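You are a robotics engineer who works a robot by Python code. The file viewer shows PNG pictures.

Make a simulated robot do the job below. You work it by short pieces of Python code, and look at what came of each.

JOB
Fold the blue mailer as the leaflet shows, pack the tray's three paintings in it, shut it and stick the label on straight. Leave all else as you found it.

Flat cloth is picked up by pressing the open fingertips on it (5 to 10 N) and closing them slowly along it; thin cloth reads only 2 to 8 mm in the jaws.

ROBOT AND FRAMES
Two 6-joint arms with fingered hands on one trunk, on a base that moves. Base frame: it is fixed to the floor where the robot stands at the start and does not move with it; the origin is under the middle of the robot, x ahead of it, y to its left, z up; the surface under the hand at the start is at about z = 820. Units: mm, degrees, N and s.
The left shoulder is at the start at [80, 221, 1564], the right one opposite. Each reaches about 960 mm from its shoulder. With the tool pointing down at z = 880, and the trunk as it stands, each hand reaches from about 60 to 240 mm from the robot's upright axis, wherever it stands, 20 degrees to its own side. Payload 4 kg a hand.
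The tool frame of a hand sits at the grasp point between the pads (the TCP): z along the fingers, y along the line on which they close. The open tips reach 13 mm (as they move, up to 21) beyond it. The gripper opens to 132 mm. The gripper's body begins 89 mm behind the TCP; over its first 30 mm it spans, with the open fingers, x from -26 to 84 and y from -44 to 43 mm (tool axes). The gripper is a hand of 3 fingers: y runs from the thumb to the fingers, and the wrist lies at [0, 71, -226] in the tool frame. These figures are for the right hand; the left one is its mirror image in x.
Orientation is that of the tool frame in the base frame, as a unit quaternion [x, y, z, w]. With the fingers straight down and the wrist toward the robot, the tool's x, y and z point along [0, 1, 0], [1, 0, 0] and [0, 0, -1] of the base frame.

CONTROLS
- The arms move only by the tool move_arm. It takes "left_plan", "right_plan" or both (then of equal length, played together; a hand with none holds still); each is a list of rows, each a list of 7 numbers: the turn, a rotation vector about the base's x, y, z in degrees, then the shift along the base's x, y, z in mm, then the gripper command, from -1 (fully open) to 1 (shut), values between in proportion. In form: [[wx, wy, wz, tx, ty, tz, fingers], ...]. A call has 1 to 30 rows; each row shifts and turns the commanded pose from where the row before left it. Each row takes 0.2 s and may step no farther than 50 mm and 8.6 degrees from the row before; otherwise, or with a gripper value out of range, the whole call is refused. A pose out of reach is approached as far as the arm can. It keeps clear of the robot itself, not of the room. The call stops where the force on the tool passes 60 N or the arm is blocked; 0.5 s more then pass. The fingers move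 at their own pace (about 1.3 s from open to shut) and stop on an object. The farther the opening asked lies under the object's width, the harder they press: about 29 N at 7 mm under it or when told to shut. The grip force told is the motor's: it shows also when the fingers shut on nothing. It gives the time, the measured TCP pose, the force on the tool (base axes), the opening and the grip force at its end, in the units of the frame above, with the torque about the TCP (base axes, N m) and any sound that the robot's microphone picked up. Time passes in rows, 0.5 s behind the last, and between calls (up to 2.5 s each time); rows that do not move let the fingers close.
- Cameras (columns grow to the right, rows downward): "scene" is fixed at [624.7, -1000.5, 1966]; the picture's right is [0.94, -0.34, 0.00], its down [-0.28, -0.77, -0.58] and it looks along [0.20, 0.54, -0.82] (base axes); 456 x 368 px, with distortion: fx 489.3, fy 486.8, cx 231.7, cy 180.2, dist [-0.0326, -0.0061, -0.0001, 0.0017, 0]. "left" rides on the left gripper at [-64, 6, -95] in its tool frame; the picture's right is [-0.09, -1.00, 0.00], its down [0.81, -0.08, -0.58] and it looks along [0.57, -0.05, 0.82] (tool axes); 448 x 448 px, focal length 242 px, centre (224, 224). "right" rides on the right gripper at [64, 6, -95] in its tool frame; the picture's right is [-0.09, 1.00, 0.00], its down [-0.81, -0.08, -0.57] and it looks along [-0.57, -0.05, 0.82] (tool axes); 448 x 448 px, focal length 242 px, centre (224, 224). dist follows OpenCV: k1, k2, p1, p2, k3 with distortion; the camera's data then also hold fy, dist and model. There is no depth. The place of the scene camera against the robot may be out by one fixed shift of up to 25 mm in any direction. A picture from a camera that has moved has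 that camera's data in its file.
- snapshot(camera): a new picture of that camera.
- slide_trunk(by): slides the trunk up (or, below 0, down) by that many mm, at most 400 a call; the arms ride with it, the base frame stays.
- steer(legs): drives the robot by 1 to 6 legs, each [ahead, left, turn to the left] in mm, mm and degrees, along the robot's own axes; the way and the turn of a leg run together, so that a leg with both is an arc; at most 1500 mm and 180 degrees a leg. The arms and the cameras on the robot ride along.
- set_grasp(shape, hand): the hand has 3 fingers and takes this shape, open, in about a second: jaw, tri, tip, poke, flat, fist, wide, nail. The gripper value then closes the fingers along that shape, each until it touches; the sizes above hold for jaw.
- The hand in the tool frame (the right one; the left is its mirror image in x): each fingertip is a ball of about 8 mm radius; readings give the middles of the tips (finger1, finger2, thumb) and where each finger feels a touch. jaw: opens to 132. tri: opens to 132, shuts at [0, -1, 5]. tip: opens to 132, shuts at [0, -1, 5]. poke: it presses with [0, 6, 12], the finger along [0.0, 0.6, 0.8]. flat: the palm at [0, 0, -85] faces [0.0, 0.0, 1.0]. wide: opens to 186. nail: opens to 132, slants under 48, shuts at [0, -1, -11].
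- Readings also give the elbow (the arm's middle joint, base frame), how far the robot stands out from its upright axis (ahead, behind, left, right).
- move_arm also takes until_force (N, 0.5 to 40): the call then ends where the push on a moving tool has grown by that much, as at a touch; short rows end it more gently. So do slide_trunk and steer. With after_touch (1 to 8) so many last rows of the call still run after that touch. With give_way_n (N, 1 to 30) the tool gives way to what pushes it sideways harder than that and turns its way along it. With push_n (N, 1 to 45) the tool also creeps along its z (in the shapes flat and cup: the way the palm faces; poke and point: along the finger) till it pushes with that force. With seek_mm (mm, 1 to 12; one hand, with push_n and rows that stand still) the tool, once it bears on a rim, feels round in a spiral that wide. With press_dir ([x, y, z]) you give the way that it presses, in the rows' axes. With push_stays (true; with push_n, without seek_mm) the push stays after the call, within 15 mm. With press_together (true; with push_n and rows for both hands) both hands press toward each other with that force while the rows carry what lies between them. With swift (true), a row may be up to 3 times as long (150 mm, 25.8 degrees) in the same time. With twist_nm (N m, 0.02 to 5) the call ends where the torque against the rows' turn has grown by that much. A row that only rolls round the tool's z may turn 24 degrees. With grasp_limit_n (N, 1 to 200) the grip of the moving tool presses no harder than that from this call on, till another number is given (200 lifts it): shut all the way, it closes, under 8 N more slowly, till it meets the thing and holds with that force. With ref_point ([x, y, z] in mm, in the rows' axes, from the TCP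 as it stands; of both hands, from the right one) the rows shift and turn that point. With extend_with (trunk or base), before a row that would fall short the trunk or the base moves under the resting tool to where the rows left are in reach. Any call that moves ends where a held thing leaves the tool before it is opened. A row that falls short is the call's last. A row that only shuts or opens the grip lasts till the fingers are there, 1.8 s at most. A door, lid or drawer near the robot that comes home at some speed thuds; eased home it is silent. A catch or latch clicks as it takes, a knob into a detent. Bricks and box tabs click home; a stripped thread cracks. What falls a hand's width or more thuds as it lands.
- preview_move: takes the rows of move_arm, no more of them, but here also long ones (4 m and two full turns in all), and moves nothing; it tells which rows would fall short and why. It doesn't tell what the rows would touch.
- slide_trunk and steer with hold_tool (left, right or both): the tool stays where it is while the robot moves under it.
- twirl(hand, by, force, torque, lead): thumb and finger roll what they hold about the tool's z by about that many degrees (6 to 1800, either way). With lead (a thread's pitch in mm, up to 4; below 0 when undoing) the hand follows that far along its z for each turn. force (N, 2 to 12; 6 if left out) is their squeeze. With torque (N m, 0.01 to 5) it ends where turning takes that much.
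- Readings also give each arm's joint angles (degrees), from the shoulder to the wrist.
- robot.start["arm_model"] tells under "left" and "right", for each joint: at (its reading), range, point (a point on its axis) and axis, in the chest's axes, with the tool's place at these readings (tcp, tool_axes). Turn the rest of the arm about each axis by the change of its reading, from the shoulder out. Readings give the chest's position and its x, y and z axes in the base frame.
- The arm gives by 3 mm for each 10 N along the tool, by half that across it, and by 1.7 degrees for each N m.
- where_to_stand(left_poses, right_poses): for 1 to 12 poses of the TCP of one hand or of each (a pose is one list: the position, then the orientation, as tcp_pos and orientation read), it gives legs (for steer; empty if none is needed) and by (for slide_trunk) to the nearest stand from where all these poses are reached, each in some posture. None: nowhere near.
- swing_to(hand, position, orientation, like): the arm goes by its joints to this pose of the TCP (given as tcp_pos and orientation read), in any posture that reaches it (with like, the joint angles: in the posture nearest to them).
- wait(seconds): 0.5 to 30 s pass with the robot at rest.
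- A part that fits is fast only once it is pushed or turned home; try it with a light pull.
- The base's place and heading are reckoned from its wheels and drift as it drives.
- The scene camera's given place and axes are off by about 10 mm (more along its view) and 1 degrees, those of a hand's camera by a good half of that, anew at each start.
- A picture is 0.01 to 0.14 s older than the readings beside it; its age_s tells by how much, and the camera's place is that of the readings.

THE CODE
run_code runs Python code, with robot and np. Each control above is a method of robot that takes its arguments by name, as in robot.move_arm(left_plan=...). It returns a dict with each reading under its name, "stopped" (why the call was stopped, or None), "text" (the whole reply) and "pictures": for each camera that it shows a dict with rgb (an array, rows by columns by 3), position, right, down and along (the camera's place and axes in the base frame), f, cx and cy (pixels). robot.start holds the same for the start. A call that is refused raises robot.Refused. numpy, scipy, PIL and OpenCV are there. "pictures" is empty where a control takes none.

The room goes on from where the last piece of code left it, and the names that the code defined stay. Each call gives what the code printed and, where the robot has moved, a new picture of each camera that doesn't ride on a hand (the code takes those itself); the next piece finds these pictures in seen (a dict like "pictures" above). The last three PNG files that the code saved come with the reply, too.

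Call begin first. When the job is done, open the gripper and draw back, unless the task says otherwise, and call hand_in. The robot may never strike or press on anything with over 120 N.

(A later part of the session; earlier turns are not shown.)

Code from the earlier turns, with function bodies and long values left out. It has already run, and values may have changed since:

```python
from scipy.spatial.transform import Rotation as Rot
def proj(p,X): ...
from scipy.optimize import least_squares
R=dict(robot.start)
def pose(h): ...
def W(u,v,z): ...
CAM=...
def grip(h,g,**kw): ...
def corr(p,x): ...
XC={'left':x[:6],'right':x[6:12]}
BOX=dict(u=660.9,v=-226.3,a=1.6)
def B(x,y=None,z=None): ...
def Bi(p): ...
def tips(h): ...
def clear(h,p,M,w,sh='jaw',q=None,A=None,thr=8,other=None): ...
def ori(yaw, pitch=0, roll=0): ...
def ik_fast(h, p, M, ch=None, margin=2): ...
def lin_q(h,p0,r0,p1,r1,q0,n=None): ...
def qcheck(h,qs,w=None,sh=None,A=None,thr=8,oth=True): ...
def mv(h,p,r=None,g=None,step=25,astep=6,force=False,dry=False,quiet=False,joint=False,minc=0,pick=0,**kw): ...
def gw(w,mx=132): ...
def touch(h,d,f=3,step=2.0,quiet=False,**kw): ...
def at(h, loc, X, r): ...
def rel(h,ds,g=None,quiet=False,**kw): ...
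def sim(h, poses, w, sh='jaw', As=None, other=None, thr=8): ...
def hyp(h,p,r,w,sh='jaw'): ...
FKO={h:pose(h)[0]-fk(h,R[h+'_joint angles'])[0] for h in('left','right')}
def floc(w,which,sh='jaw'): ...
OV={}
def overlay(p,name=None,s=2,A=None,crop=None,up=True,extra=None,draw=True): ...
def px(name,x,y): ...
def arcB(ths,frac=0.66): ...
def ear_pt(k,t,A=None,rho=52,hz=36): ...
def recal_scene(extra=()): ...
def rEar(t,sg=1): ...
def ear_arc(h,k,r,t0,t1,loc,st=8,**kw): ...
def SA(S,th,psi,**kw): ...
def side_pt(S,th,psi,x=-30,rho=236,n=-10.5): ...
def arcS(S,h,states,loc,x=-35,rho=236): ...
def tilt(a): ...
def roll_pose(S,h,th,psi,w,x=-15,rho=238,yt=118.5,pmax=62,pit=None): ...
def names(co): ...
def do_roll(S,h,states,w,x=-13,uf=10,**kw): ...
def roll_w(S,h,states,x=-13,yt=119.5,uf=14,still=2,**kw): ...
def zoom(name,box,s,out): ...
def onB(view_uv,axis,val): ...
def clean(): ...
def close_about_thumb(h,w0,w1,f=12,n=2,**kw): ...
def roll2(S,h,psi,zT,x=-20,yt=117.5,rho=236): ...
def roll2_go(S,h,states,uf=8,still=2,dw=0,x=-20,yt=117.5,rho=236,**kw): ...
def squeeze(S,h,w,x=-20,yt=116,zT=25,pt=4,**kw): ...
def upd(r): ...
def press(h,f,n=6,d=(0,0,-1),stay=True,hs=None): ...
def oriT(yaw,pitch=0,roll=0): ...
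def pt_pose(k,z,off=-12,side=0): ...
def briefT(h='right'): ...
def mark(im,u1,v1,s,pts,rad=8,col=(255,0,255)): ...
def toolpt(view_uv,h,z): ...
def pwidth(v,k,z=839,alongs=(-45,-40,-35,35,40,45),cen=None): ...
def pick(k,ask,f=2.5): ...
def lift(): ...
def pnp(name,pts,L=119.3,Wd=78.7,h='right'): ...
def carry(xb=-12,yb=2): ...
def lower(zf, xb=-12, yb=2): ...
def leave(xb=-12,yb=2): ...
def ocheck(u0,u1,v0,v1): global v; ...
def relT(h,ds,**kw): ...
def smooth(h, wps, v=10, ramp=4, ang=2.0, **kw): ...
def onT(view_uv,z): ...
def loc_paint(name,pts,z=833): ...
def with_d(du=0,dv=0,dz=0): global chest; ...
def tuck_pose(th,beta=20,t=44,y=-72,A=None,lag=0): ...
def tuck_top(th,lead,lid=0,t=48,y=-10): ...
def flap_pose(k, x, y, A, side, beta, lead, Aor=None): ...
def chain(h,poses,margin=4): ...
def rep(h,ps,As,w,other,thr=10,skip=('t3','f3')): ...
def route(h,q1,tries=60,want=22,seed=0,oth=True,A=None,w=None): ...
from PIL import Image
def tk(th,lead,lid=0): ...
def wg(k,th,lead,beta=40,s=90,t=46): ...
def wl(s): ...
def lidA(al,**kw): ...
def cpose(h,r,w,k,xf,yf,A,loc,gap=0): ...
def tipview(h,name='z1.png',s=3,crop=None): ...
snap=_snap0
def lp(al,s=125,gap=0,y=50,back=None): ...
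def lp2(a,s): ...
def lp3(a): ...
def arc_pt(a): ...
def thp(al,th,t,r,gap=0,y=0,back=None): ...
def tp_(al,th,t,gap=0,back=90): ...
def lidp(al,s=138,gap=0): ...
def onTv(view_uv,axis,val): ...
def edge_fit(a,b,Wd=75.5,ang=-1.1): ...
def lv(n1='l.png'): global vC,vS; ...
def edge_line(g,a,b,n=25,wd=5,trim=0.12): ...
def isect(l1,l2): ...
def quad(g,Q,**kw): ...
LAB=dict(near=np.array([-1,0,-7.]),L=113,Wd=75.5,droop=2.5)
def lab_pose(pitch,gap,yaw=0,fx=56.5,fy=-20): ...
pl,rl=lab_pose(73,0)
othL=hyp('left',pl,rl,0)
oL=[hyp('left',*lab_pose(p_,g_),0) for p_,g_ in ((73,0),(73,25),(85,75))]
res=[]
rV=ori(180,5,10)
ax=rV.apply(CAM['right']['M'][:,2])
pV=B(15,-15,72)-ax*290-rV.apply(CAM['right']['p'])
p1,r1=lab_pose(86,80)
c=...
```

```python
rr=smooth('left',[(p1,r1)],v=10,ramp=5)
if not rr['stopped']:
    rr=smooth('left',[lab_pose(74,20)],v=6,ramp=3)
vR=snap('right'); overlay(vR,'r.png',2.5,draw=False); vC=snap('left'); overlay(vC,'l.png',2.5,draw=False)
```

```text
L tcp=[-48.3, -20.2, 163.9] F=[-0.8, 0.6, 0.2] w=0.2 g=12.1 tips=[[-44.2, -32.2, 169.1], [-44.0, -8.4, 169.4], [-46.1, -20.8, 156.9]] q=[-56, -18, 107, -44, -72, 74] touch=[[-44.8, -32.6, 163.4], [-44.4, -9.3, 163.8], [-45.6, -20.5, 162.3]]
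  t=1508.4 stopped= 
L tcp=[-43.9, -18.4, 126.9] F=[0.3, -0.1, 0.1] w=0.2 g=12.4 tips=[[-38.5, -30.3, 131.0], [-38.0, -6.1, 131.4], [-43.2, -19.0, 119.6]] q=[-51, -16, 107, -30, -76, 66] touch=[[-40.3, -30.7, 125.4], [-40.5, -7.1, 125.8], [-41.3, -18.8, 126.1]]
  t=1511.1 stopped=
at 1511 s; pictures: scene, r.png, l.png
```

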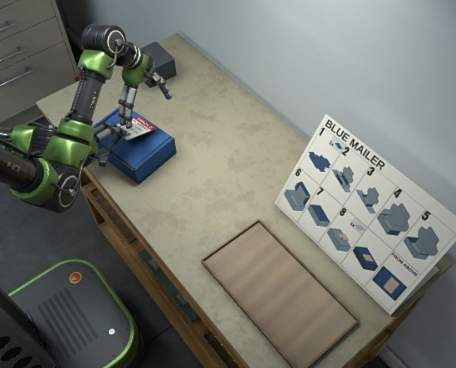

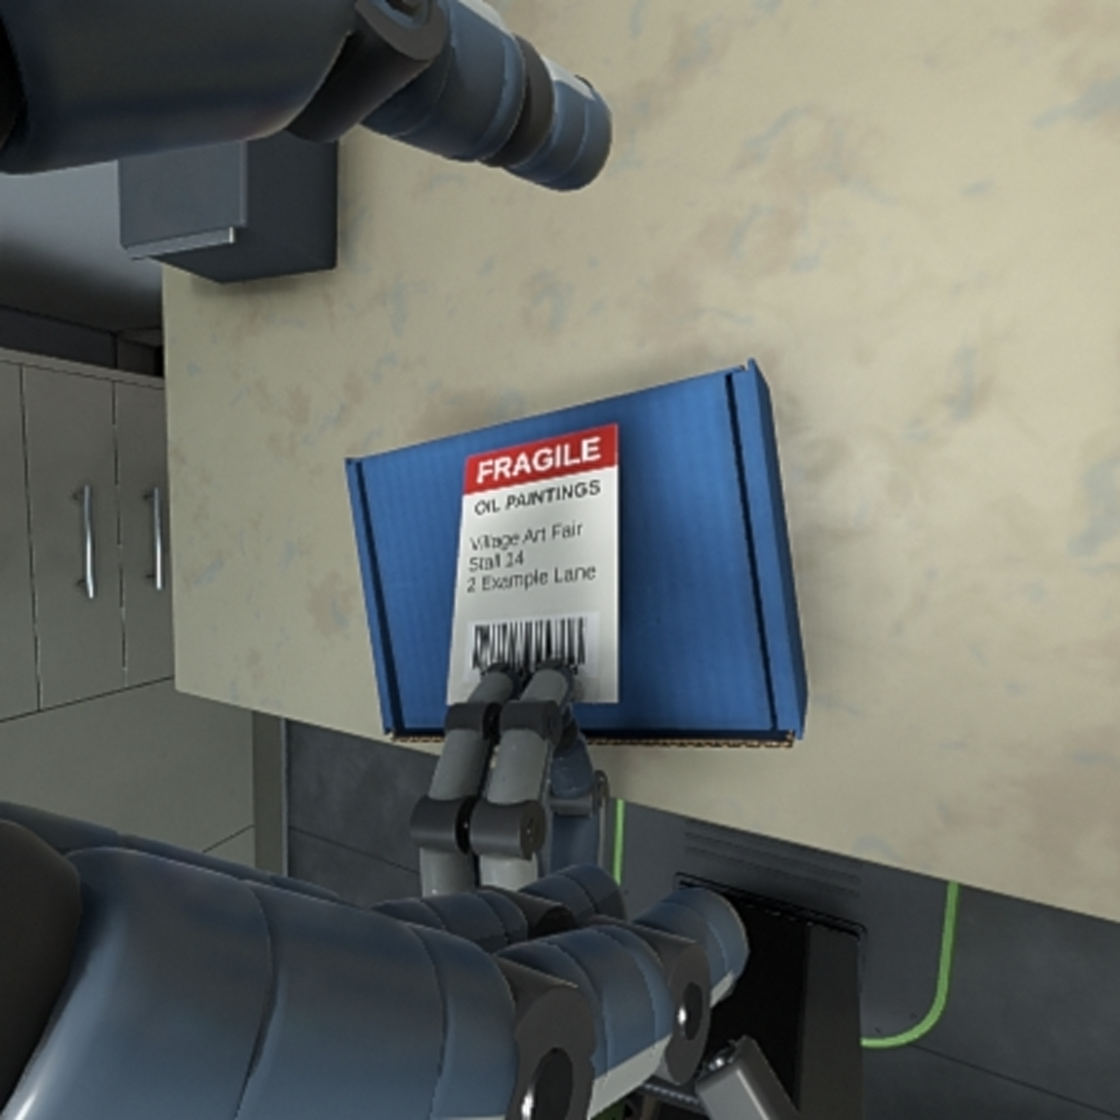

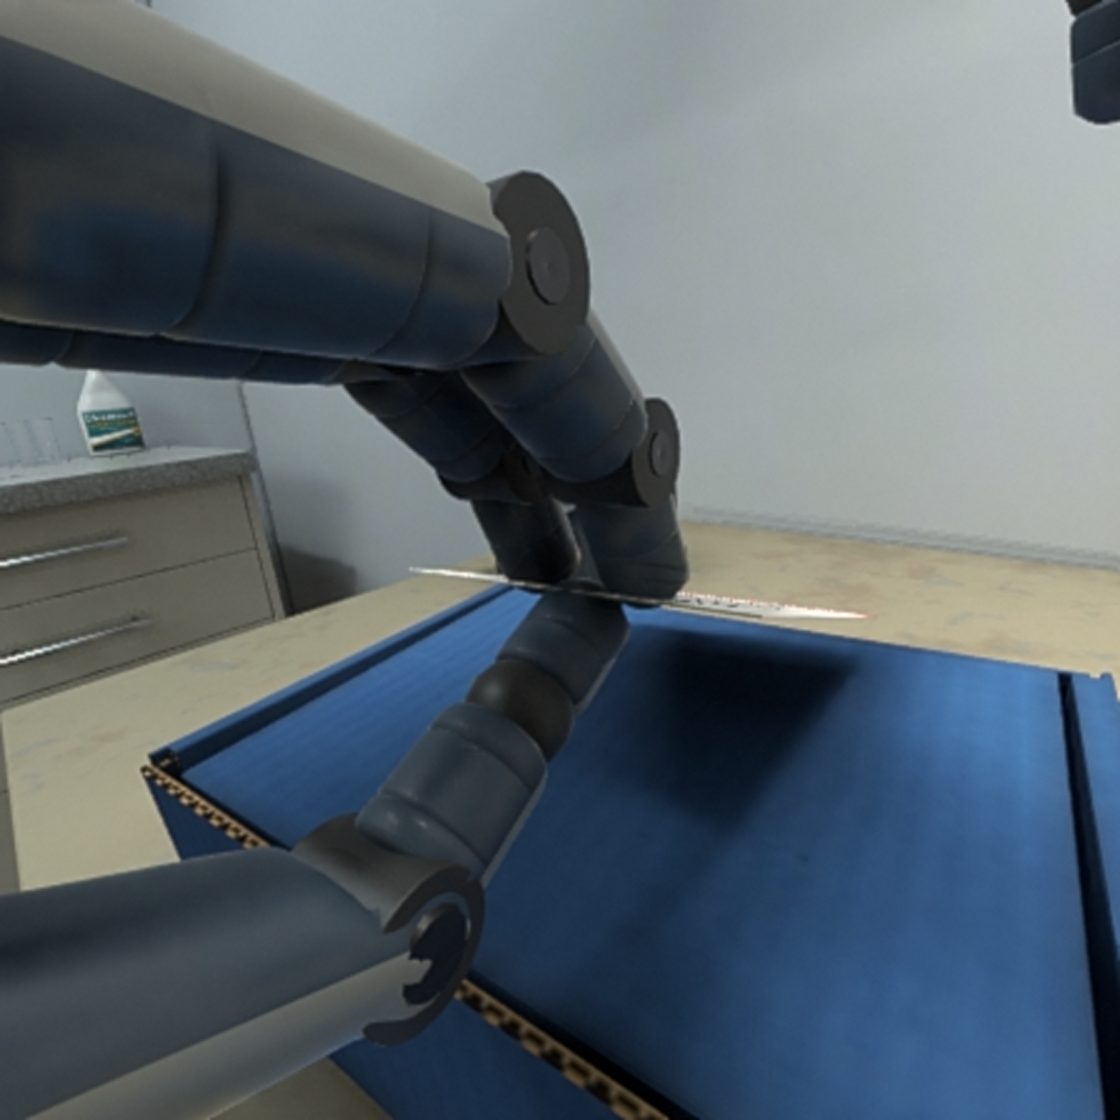

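```python
LIDC=np.array([[76,97.8,73.6],[76,-97.8,73.6],[-75.3,-97.8,69.5],[-75.3,97.8,69.5]])
def camfix(name,pix,pts,sp=4,sr=0.5):
    obs=[px(name,*q) for q in pix]; v=obs[0][0]
    f=lambda x:np.r_[np.concatenate([proj(corr(v,x),B(*X))-o[1] for o,X in zip(obs,pts)])/0.3,x[:3]/sp,x[3:]/sr]
    s=least_squares(f,np.zeros(6)); v2=corr(v,s.x); OV[name]=(v2,)+OV[name][1:]; print(name,'camfix',s.x.round(2),'res px',(s.fun[:-6]*0.3).round(1)); return v2
def lab_quad(name,Q0):
    im=np.asarray(Image.open(name).convert('RGB')).astype(float); g=np.clip(im[...,0]-im[...,2],-80,-10)*0+im[...,0]
    Q0=np.array(Q0,float); L=[]
    for i in range(4):
        a,b=Q0[i],Q0[(i+1)%4]
        if i==2:
            p1=edge_line(g,a,a+(b-a)*0.2,n=10,wd=4,trim=0.15)[2]; p2=edge_line(g,b+(a-b)*0.13,b,n=10,wd=4,trim=0.2)[2]; pp=np.vstack([p1,p2]); m=pp.mean(0); L.append((m,np.linalg.svd(pp-m)[2][0],pp))
        else: L.append(edge_line(g,a,b,wd=4))
    return np.array([isect(L[i-1],L[i]) for i in range(4)])
def lab_fit(Qr,Ql=None,x0=(0,-20,105,0,18,0),L=113,Wd=75.5,name='r.png'):
    M_=np.array([[L/2,Wd/2,0],[L/2,-Wd/2,0],[-L/2,-Wd/2,0],[-L/2,Wd/2,0]])
    C=lambda x:Rot.from_euler('ZYX',[x[5],x[4],x[3]],degrees=True).apply(M_)+x[:3]
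    obs=[(px(name,*q),i) for i,q in enumerate(Qr)]+[(px('l.png',*q),i) for i,q in (Ql or {}).items()]
    f=lambda x:np.concatenate([proj(o[0],B(*C(x)[i]))-o[1] for o,i in obs])
    s=least_squares(f,x0); X=C(s.x); print('centre',s.x[:3].round(1),'roll,pitch,yaw',s.x[3:].round(2),'far',X[:2].mean(0).round(1),'res',s.fun.round(1)); return s.x,X
im=np.asarray(Image.open('r.png').convert('RGB')).astype(float); g=im[...,2]-im[...,0]
Qlid=quad(g,[(358,459),(725,373),(773,730),(403,731)],wd=3); print(Qlid.round(1))
Qlab=lab_quad('r.png',[(466,456),(618,423),(618,702),(447,702)]); print(Qlab.round(1))
lab_fit(Qlab)
camfix('r.png',Qlid,LIDC); camfix('l.png',[(183,775),(1058,673)],LIDC[[3,1]])
lab_fit(Qlab); lab_fit(Qlab,{1:(868,617),2:(760,617),3:(408,569)})
```

```text
[[359.6 458.6]
 [723.8 371.5]
 [771.2 729.4]
 [404.8 730.6]]
[[466.3 456.3]
 [618.  422.6]
 [618.  702.8]
 [446.5 703.3]]
centre [  9.3 -17.2 111.2] roll,pitch,yaw [-0.71 20.91 -0.3 ] far [ 62.1 -17.5  91. ] res [-0.2 -0.1  0.1  0.1 -0.1  0.   0.1 -0. ]
r.png camfix [ 1.54  1.56  0.12  0.4  -0.24  0.28] res px [ 0.2  0.   0.   0.1  0.2 -0.3 -0.5  0.1]
l.png camfix [-1.62 -1.04 -0.31  0.1  -0.08  0.04] res px [-0.  0.  0. -0.]
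centre [  8.9 -17.2 110.9] roll,pitch,yaw [-1.18 20.85 -0.78] far [ 61.7 -18.   90.8] res [-0.2 -0.1  0.1  0.1 -0.1  0.   0.1 -0. ]
centre [  8.2 -14.9 108.8] roll,pitch,yaw [-0.67 21.19  0.18] far [ 60.8 -14.7  88.4] res [ 1.6  1.1  1.3  2.1 -0.7  0.8  0.8  0.2  0.3 -2.   0.1  0.4  0.2 -1.6]
at 1511 s; pictures: none, as the robot has not moved
```

```python
def pred_quad(x,dx,name='r.png',L=113,Wd=75.5):
    M_=np.array([[L/2,Wd/2,0],[L/2,-Wd/2,0],[-L/2,-Wd/2,0],[-L/2,Wd/2,0]])
    return Rot.from_euler('ZYX',[x[5],x[4],x[3]],degrees=True).apply(M_)+x[:3]+dx
def to_pix(name,X):
    p,s,crop,rot=OV[name]; uv=proj(p,B(X)); H,Wd=p['rgb'].shape[:2]; x,y=uv[:,0],uv[:,1]
    if rot==90: x,y=y,Wd-x
    elif rot==180: x,y=Wd-x,H-y
    elif rot==270: x,y=H-y,x
    return np.c_[x,y]*s
xl,Xl=lab_fit(Qlab)
def measure(dx):
    global vR,vC,Qlid,Qlab,xl,Xl
    Q0=to_pix('r.png',pred_quad(xl,np.array(dx)))
    vR=snap('right'); overlay(vR,'r.png',2.5,draw=False); vC=snap('left'); overlay(vC,'l.png',2.5,draw=False)
    im=np.asarray(Image.open('r.png').convert('RGB')).astype(float); g=im[...,2]-im[...,0]
    Qlid=quad(g,Qlid,wd=3); camfix('r.png',Qlid,LIDC)
    Qlab=lab_quad('r.png',Q0); Qlab=lab_quad('r.png',Qlab); print(Qlab.round(1).tolist())
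    xl,Xl=lab_fit(Qlab,x0=xl); e=Xl[0]-Xl[1]; print('far edge skew',np.degrees(np.arctan2(-e[0],e[1])).round(2),'far z',Xl[:2,2].round(1))
clean(); rr=rel('left',[[-1,-0.4,-2.6]]*5+[[0,0,0]]*2)
measure([-5,-2,-13])
```

```text
centre [  8.9 -17.2 110.9] roll,pitch,yaw [-1.18 20.85 -0.78] far [ 61.7 -18.   90.8] res [-0.2 -0.1  0.1  0.1 -0.1  0.   0.1 -0. ]
L tcp=[-50.1, -19.8, 113.5] F=[0.0, -0.1, -0.3] w=0.2 g=12.9 tips=[[-44.8, -31.8, 117.6], [-44.3, -7.6, 118.0], [-49.5, -20.5, 106.2]] q=[-52, -16, 105, -31, -74, 68] touch=[[-45.8, -31.6, 112.4], [-46.3, -8.9, 113.5], [-47.3, -20.4, 111.8]]
  t=1512.5 stopped= 
r.png camfix [ 2.12 -0.   -0.23  0.08 -0.33  0.18] res px [ 0.3  0.1  0.1  0.1  0.1 -0.3 -0.5  0.2]
[[486.0, 467.7], [634.3, 436.5], [636.4, 705.3], [470.3, 706.6]]
centre [  3.6 -19.9  98.7] roll,pitch,yaw [-0.96 20.76 -0.52] far [ 56.4 -20.4  78.6] res [-0.1 -0.2  0.   0.2  0.1 -0.1 -0.   0.1]
far edge skew -0.18 far z [78.  79.2]
at 1513 s; pictures: scene, r.png, l.png
```

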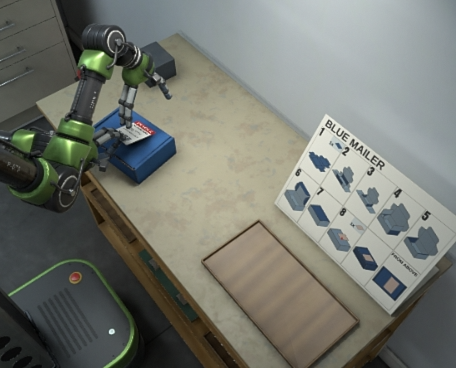

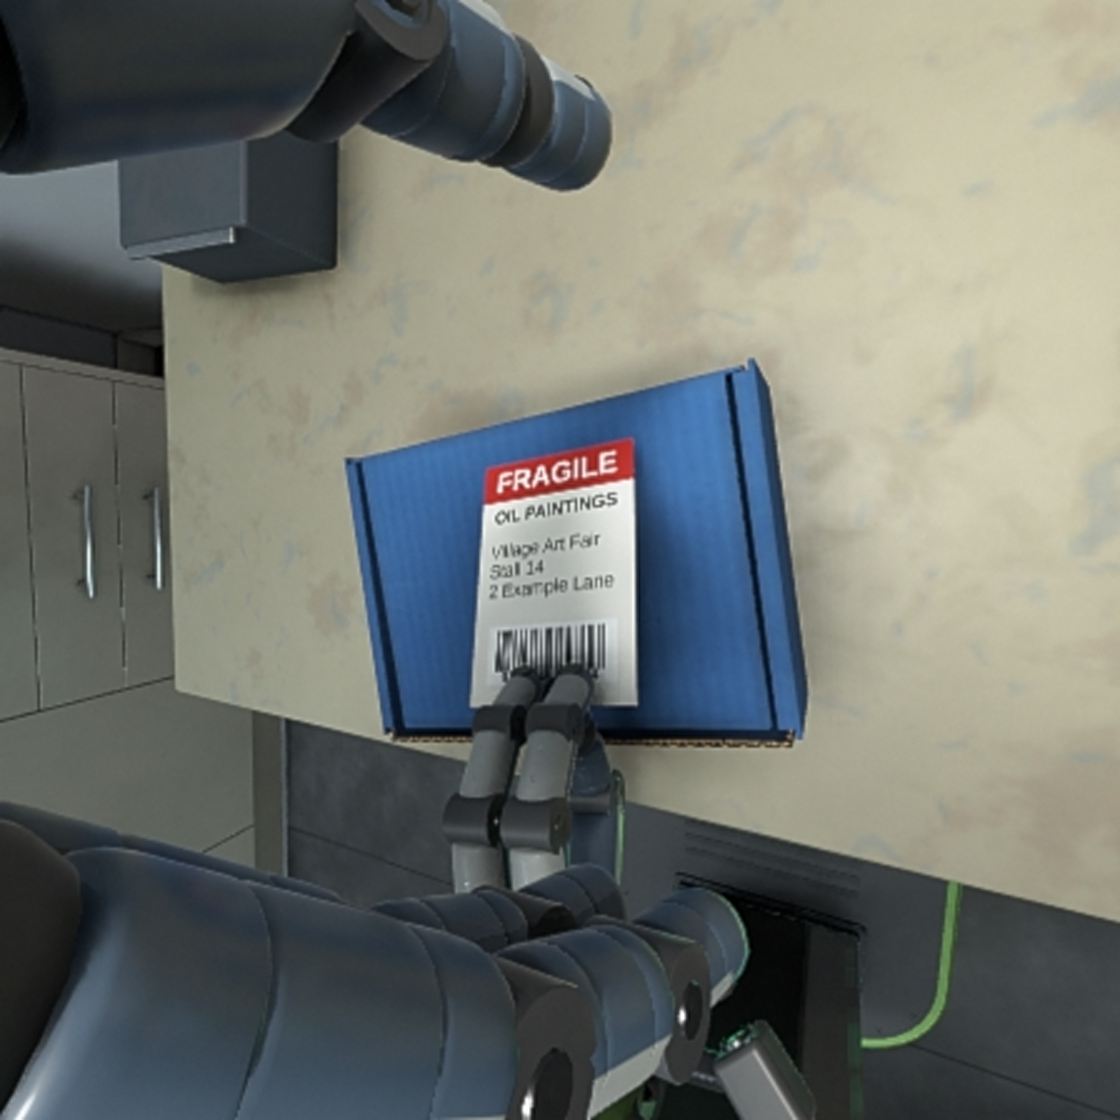

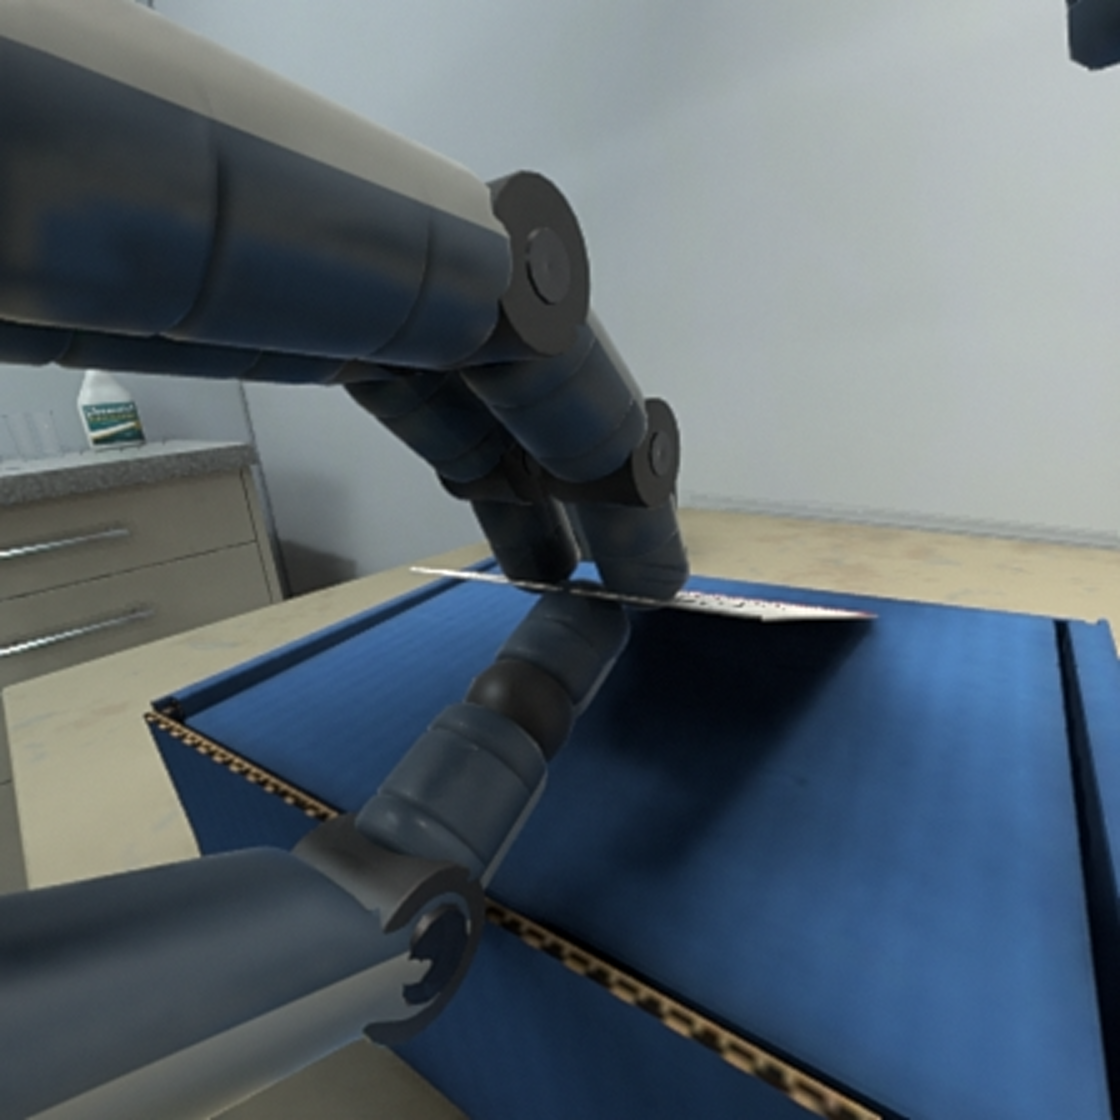

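```python
clean(); rr=rel('left',[[0,0,-1.3]]*6+[[0,0,0]]*2,until_force=3)
measure([0,0,-7]); print(qcheck('left',[R['left_joint angles']],thr=15))
```

```text
L tcp=[-49.5, -20.2, 106.5] F=[0.2, -0.2, 0.2] w=0.6 g=11.8 tips=[[-44.2, -32.2, 110.6], [-43.7, -7.9, 111.0], [-48.8, -20.8, 99.2]] q=[-52, -16, 103, -31, -73, 69] touch=[[-45.7, -32.1, 105.2], [-45.3, -7.4, 105.2], [-47.3, -20.2, 104.2]]
  t=1514.3 stopped= 
r.png camfix [ 2.82  0.05 -0.49  0.08 -0.44  0.18] res px [ 0.3  0.2  0.1  0.1  0.1 -0.3 -0.6  0.1]
[[485.1, 473.8], [633.4, 440.1], [644.0, 699.8], [479.5, 700.7]]
centre [  2.5 -17.   88.6] roll,pitch,yaw [ 2.17 19.04  0.8 ] far [ 56.  -16.3  70.2] res [-1.1 -0.7  0.5  0.5 -0.6  0.2  1.1 -0.1]
far edge skew 0.09 far z [71.5 68.8]
{'front': (5.4, 't2'), 'lid': (9.6, 't2'), 'tuck': (9.6, 't2')}
at 1514 s; pictures: scene, r.png, l.png
```

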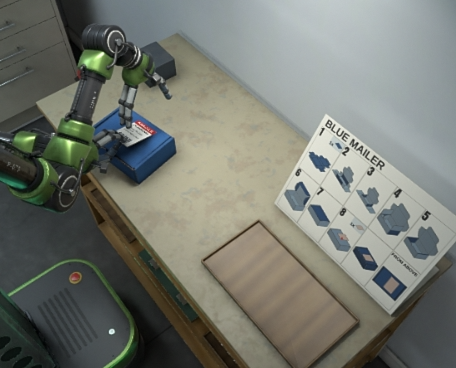

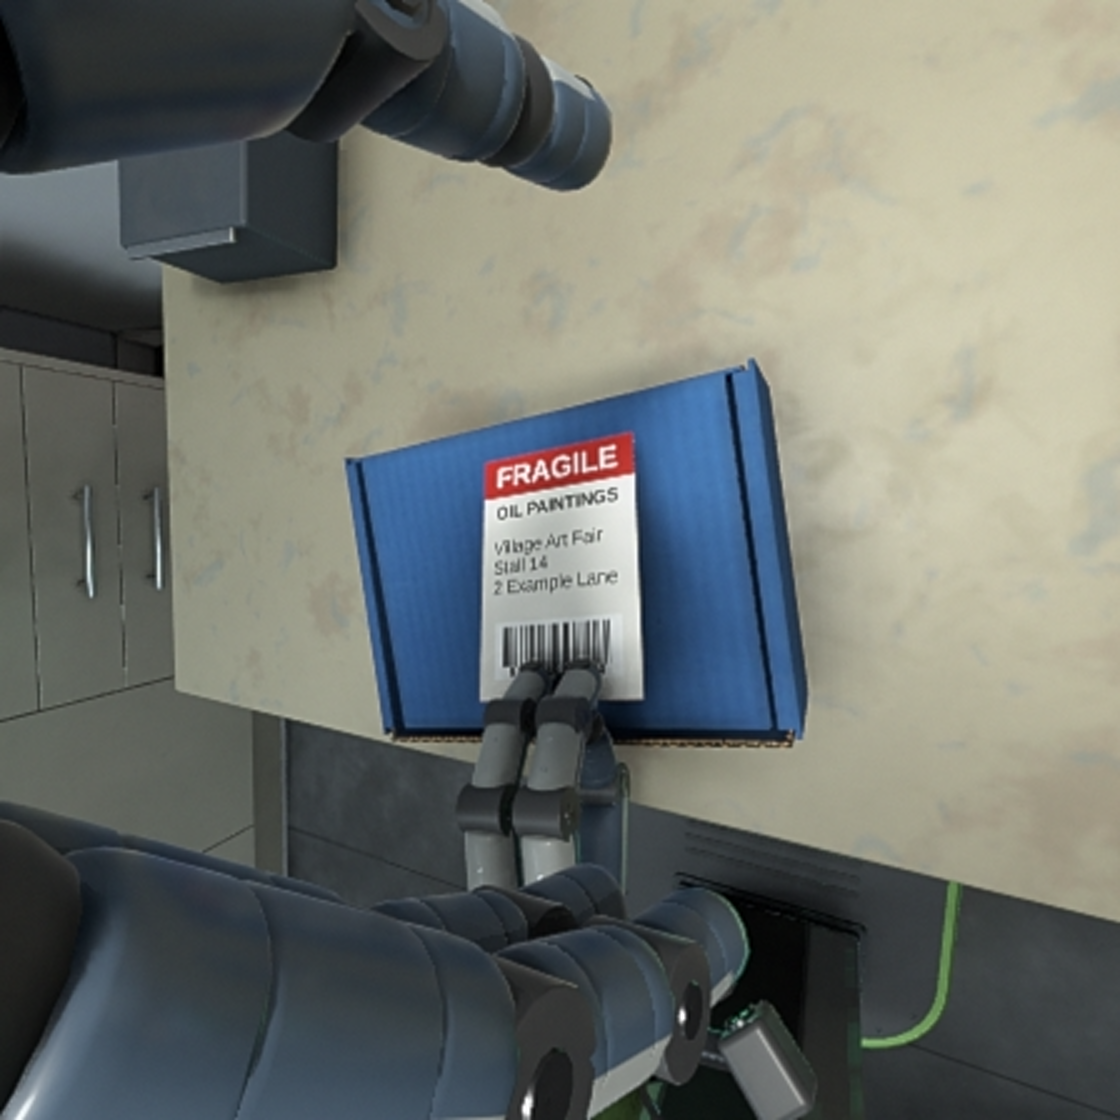

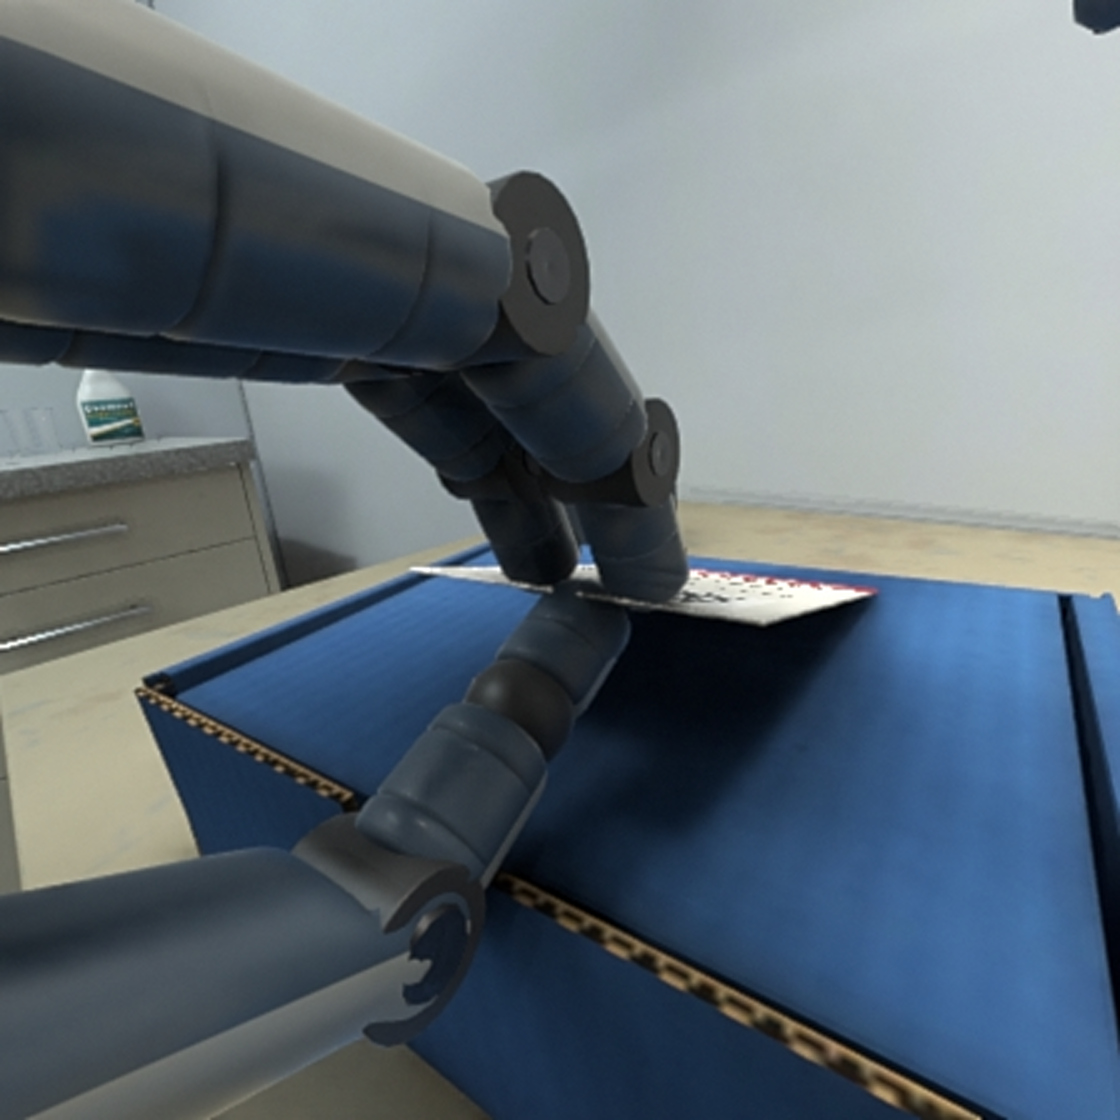

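```python
Qlab=lab_quad('r.png',[(484,462),(634,432),(644,700),(479.5,700.7)]); print(Qlab.round(1).tolist())
F_=[onB(px('r.png',*q),2,73.2) for q in Qlab[:2]]; e=F_[0]-F_[1]; print(np.round(F_,1),np.mean(F_,0).round(1),np.linalg.norm(e).round(1),np.degrees(np.arctan2(-e[0],e[1])).round(2))
xl,Xl=lab_fit(Qlab,x0=xl)
```

```text
[[485.5, 462.0], [633.3, 430.7], [643.8, 699.9], [479.3, 700.4]]
[[ 60.1  20.5  73.2]
 [ 59.8 -56.4  73.2]] [ 60.  -18.   73.2] 76.9 -0.17
centre [  4.8 -20.   94.9] roll,pitch,yaw [-0.36 16.43 -0.55] far [ 59.  -20.5  78.9] res [-0.2  0.   0.1 -0.1 -0.2  0.2  0.3 -0.1]
at 1514 s; pictures: none, as the robot has not moved
```

```python
rP2=ori(180,10,0)
grip('right',gw(60))
mv('right',at('right',floc(60,'f'),[60,-30,150],rP2),rP2,minc=12)
mv('right',at('right',floc(60,'f'),[52,-19,102],rP2),rP2,minc=8,step=10)
vR=tipview('right'); overlay(vR,'r.png',2.5,draw=False); vC=snap('left'); overlay(vC,'l.png',2.5,draw=False)
```

```text
R tcp=[97.9, -29.1, 147.0] F=[-0.6, 0.1, -0.1] w=59.5 g=0.0 tips=[[59.9, -41.6, 148.0], [59.2, -17.3, 148.5], [135.6, -28.9, 136.5]] q=[-30, 28, 74, -10, -73, -160]
  t=1517.6 stopped= 
R tcp=[89.8, -18.7, 100.2] F=[-0.1, 0.0, -0.3] w=59.5 g=0.0 tips=[[51.7, -30.9, 101.2], [51.2, -6.6, 101.9], [127.4, -18.8, 89.5]] q=[-31, 27, 68, -11, -67, -157]
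  t=1519.1 stopped=
at 1519 s; pictures: scene, z1.png, r.png, l.png
```

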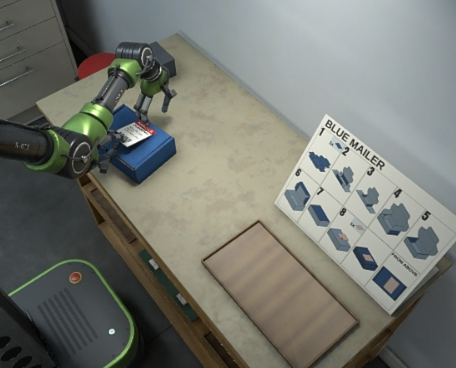

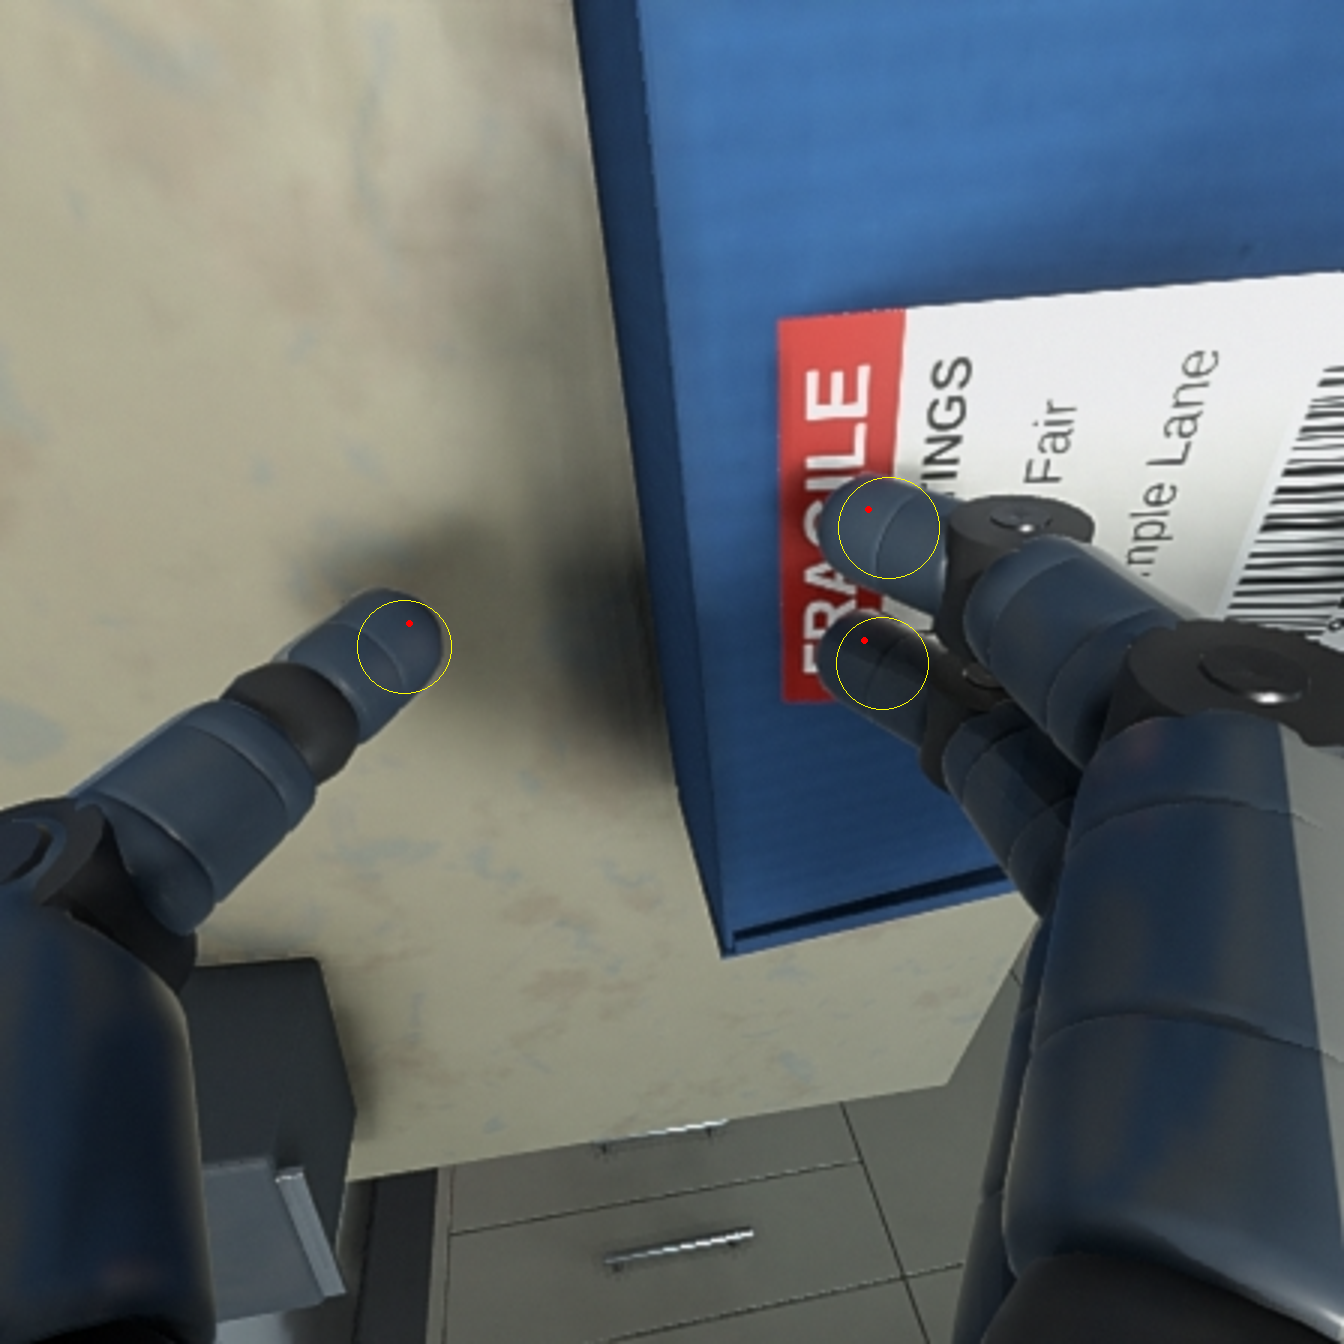

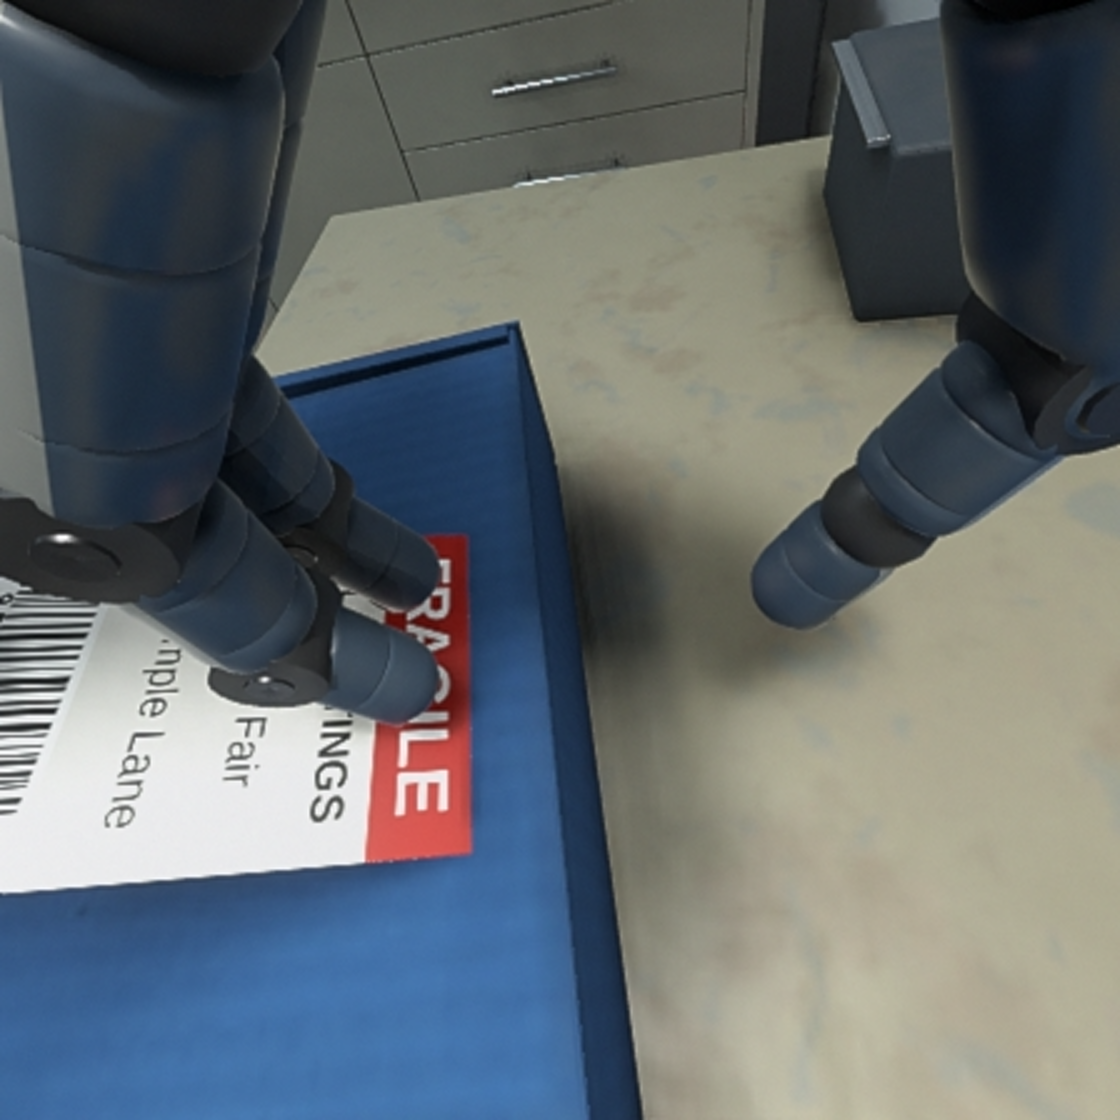

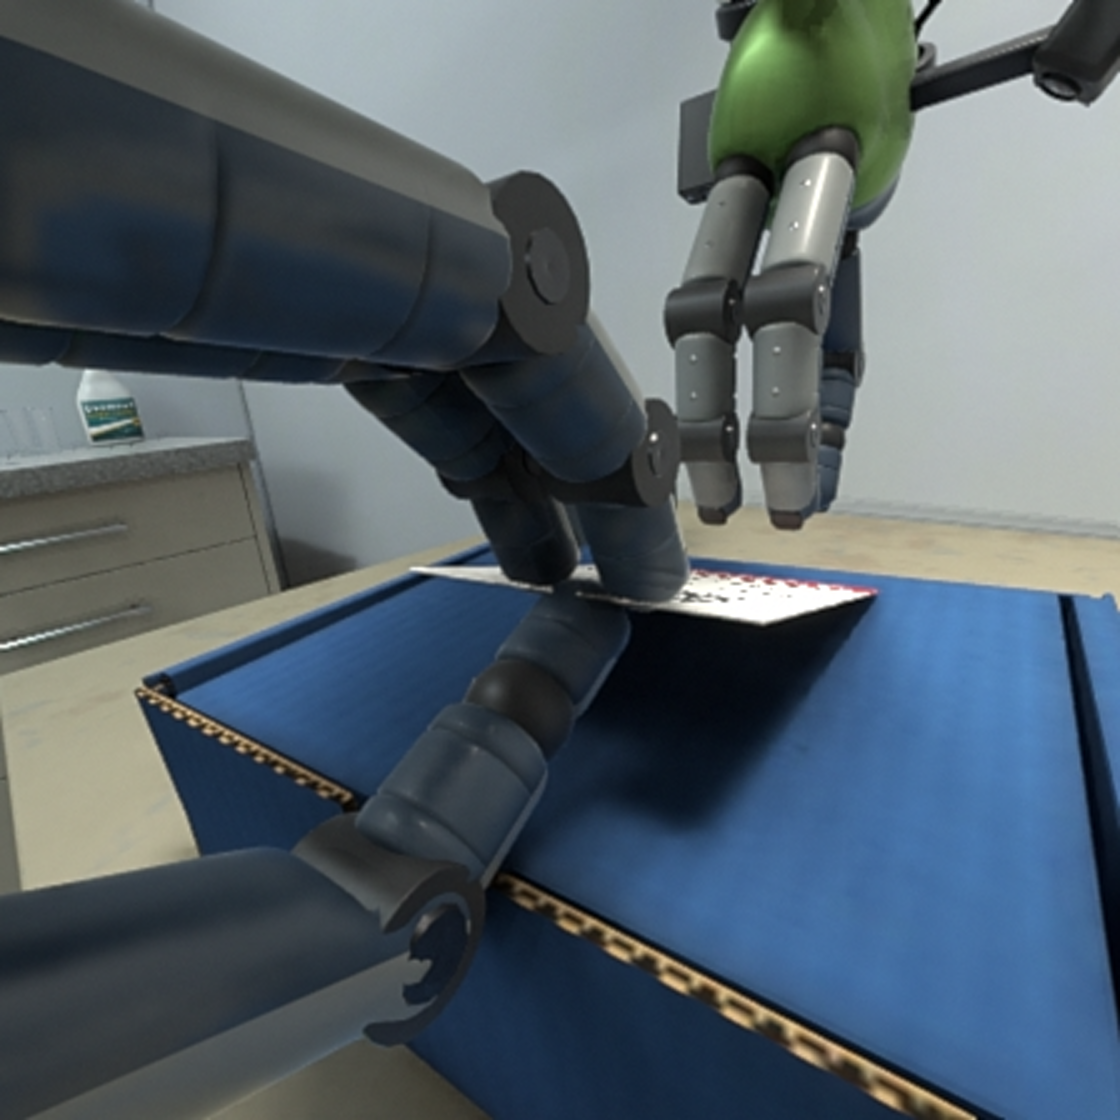

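```python
print(onB(px('r.png',469,535),2,73.2).round(1),onB(px('r.png',472,853),2,73.2).round(1),Bi(tips('right')).round(1), (pose('right')[1].inv().apply(vR['position']-pose('right')[0])-CAM['right']['p']-CAM['right']['M']@XC['right'][:3]).round(1))
clean(); rel('left',[[-0.2,-0.6,1.6]]*3+[[0,0,0]]*2)
vR=snap('right'); overlay(vR,'r0.png',2.5,draw=False)
rr=touch('right',[-1,-1,-26],1.5,1.0)
vR=snap('right'); overlay(vR,'r.png',2.5,draw=False); vC=snap('left'); overlay(vC,'l.png',2.5,draw=False)
```

```text
[59.7 20.7 73.2] [ 59.7 -56.   73.2] [[ 51.7 -30.9 101.2]
 [ 51.2  -6.6 101.9]
 [127.4 -18.8  89.5]] [ 0.7 -1.8  0.1]
L tcp=[-50.3, -21.9, 110.8] F=[0.0, 0.1, -0.1] w=0.6 g=12.1 tips=[[-44.9, -33.9, 114.9], [-44.4, -9.7, 115.3], [-49.6, -22.6, 103.5]] q=[-53, -16, 104, -31, -74, 69] touch=[[-46.2, -33.7, 109.5], [-46.5, -11.4, 109.7], [-48.0, -22.1, 109.8]]
  t=1520.2 stopped= 
R tcp=[88.3, -20.5, 83.5] F=[0.1, -0.5, 0.9] w=59.4 g=0.1 tips=[[50.2, -32.6, 84.5], [49.7, -8.3, 85.2], [126.0, -20.7, 72.8]] q=[-31, 27, 65, -11, -64, -157] touch=[[46.9, -33.4, 75.4], None, None]
  t=1524.7 stopped=stopped in row 20 (right hand): the force on the tool changed by as much as was asked; the
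at 1525 s; pictures: scene, r0.png, r.png, l.png
```

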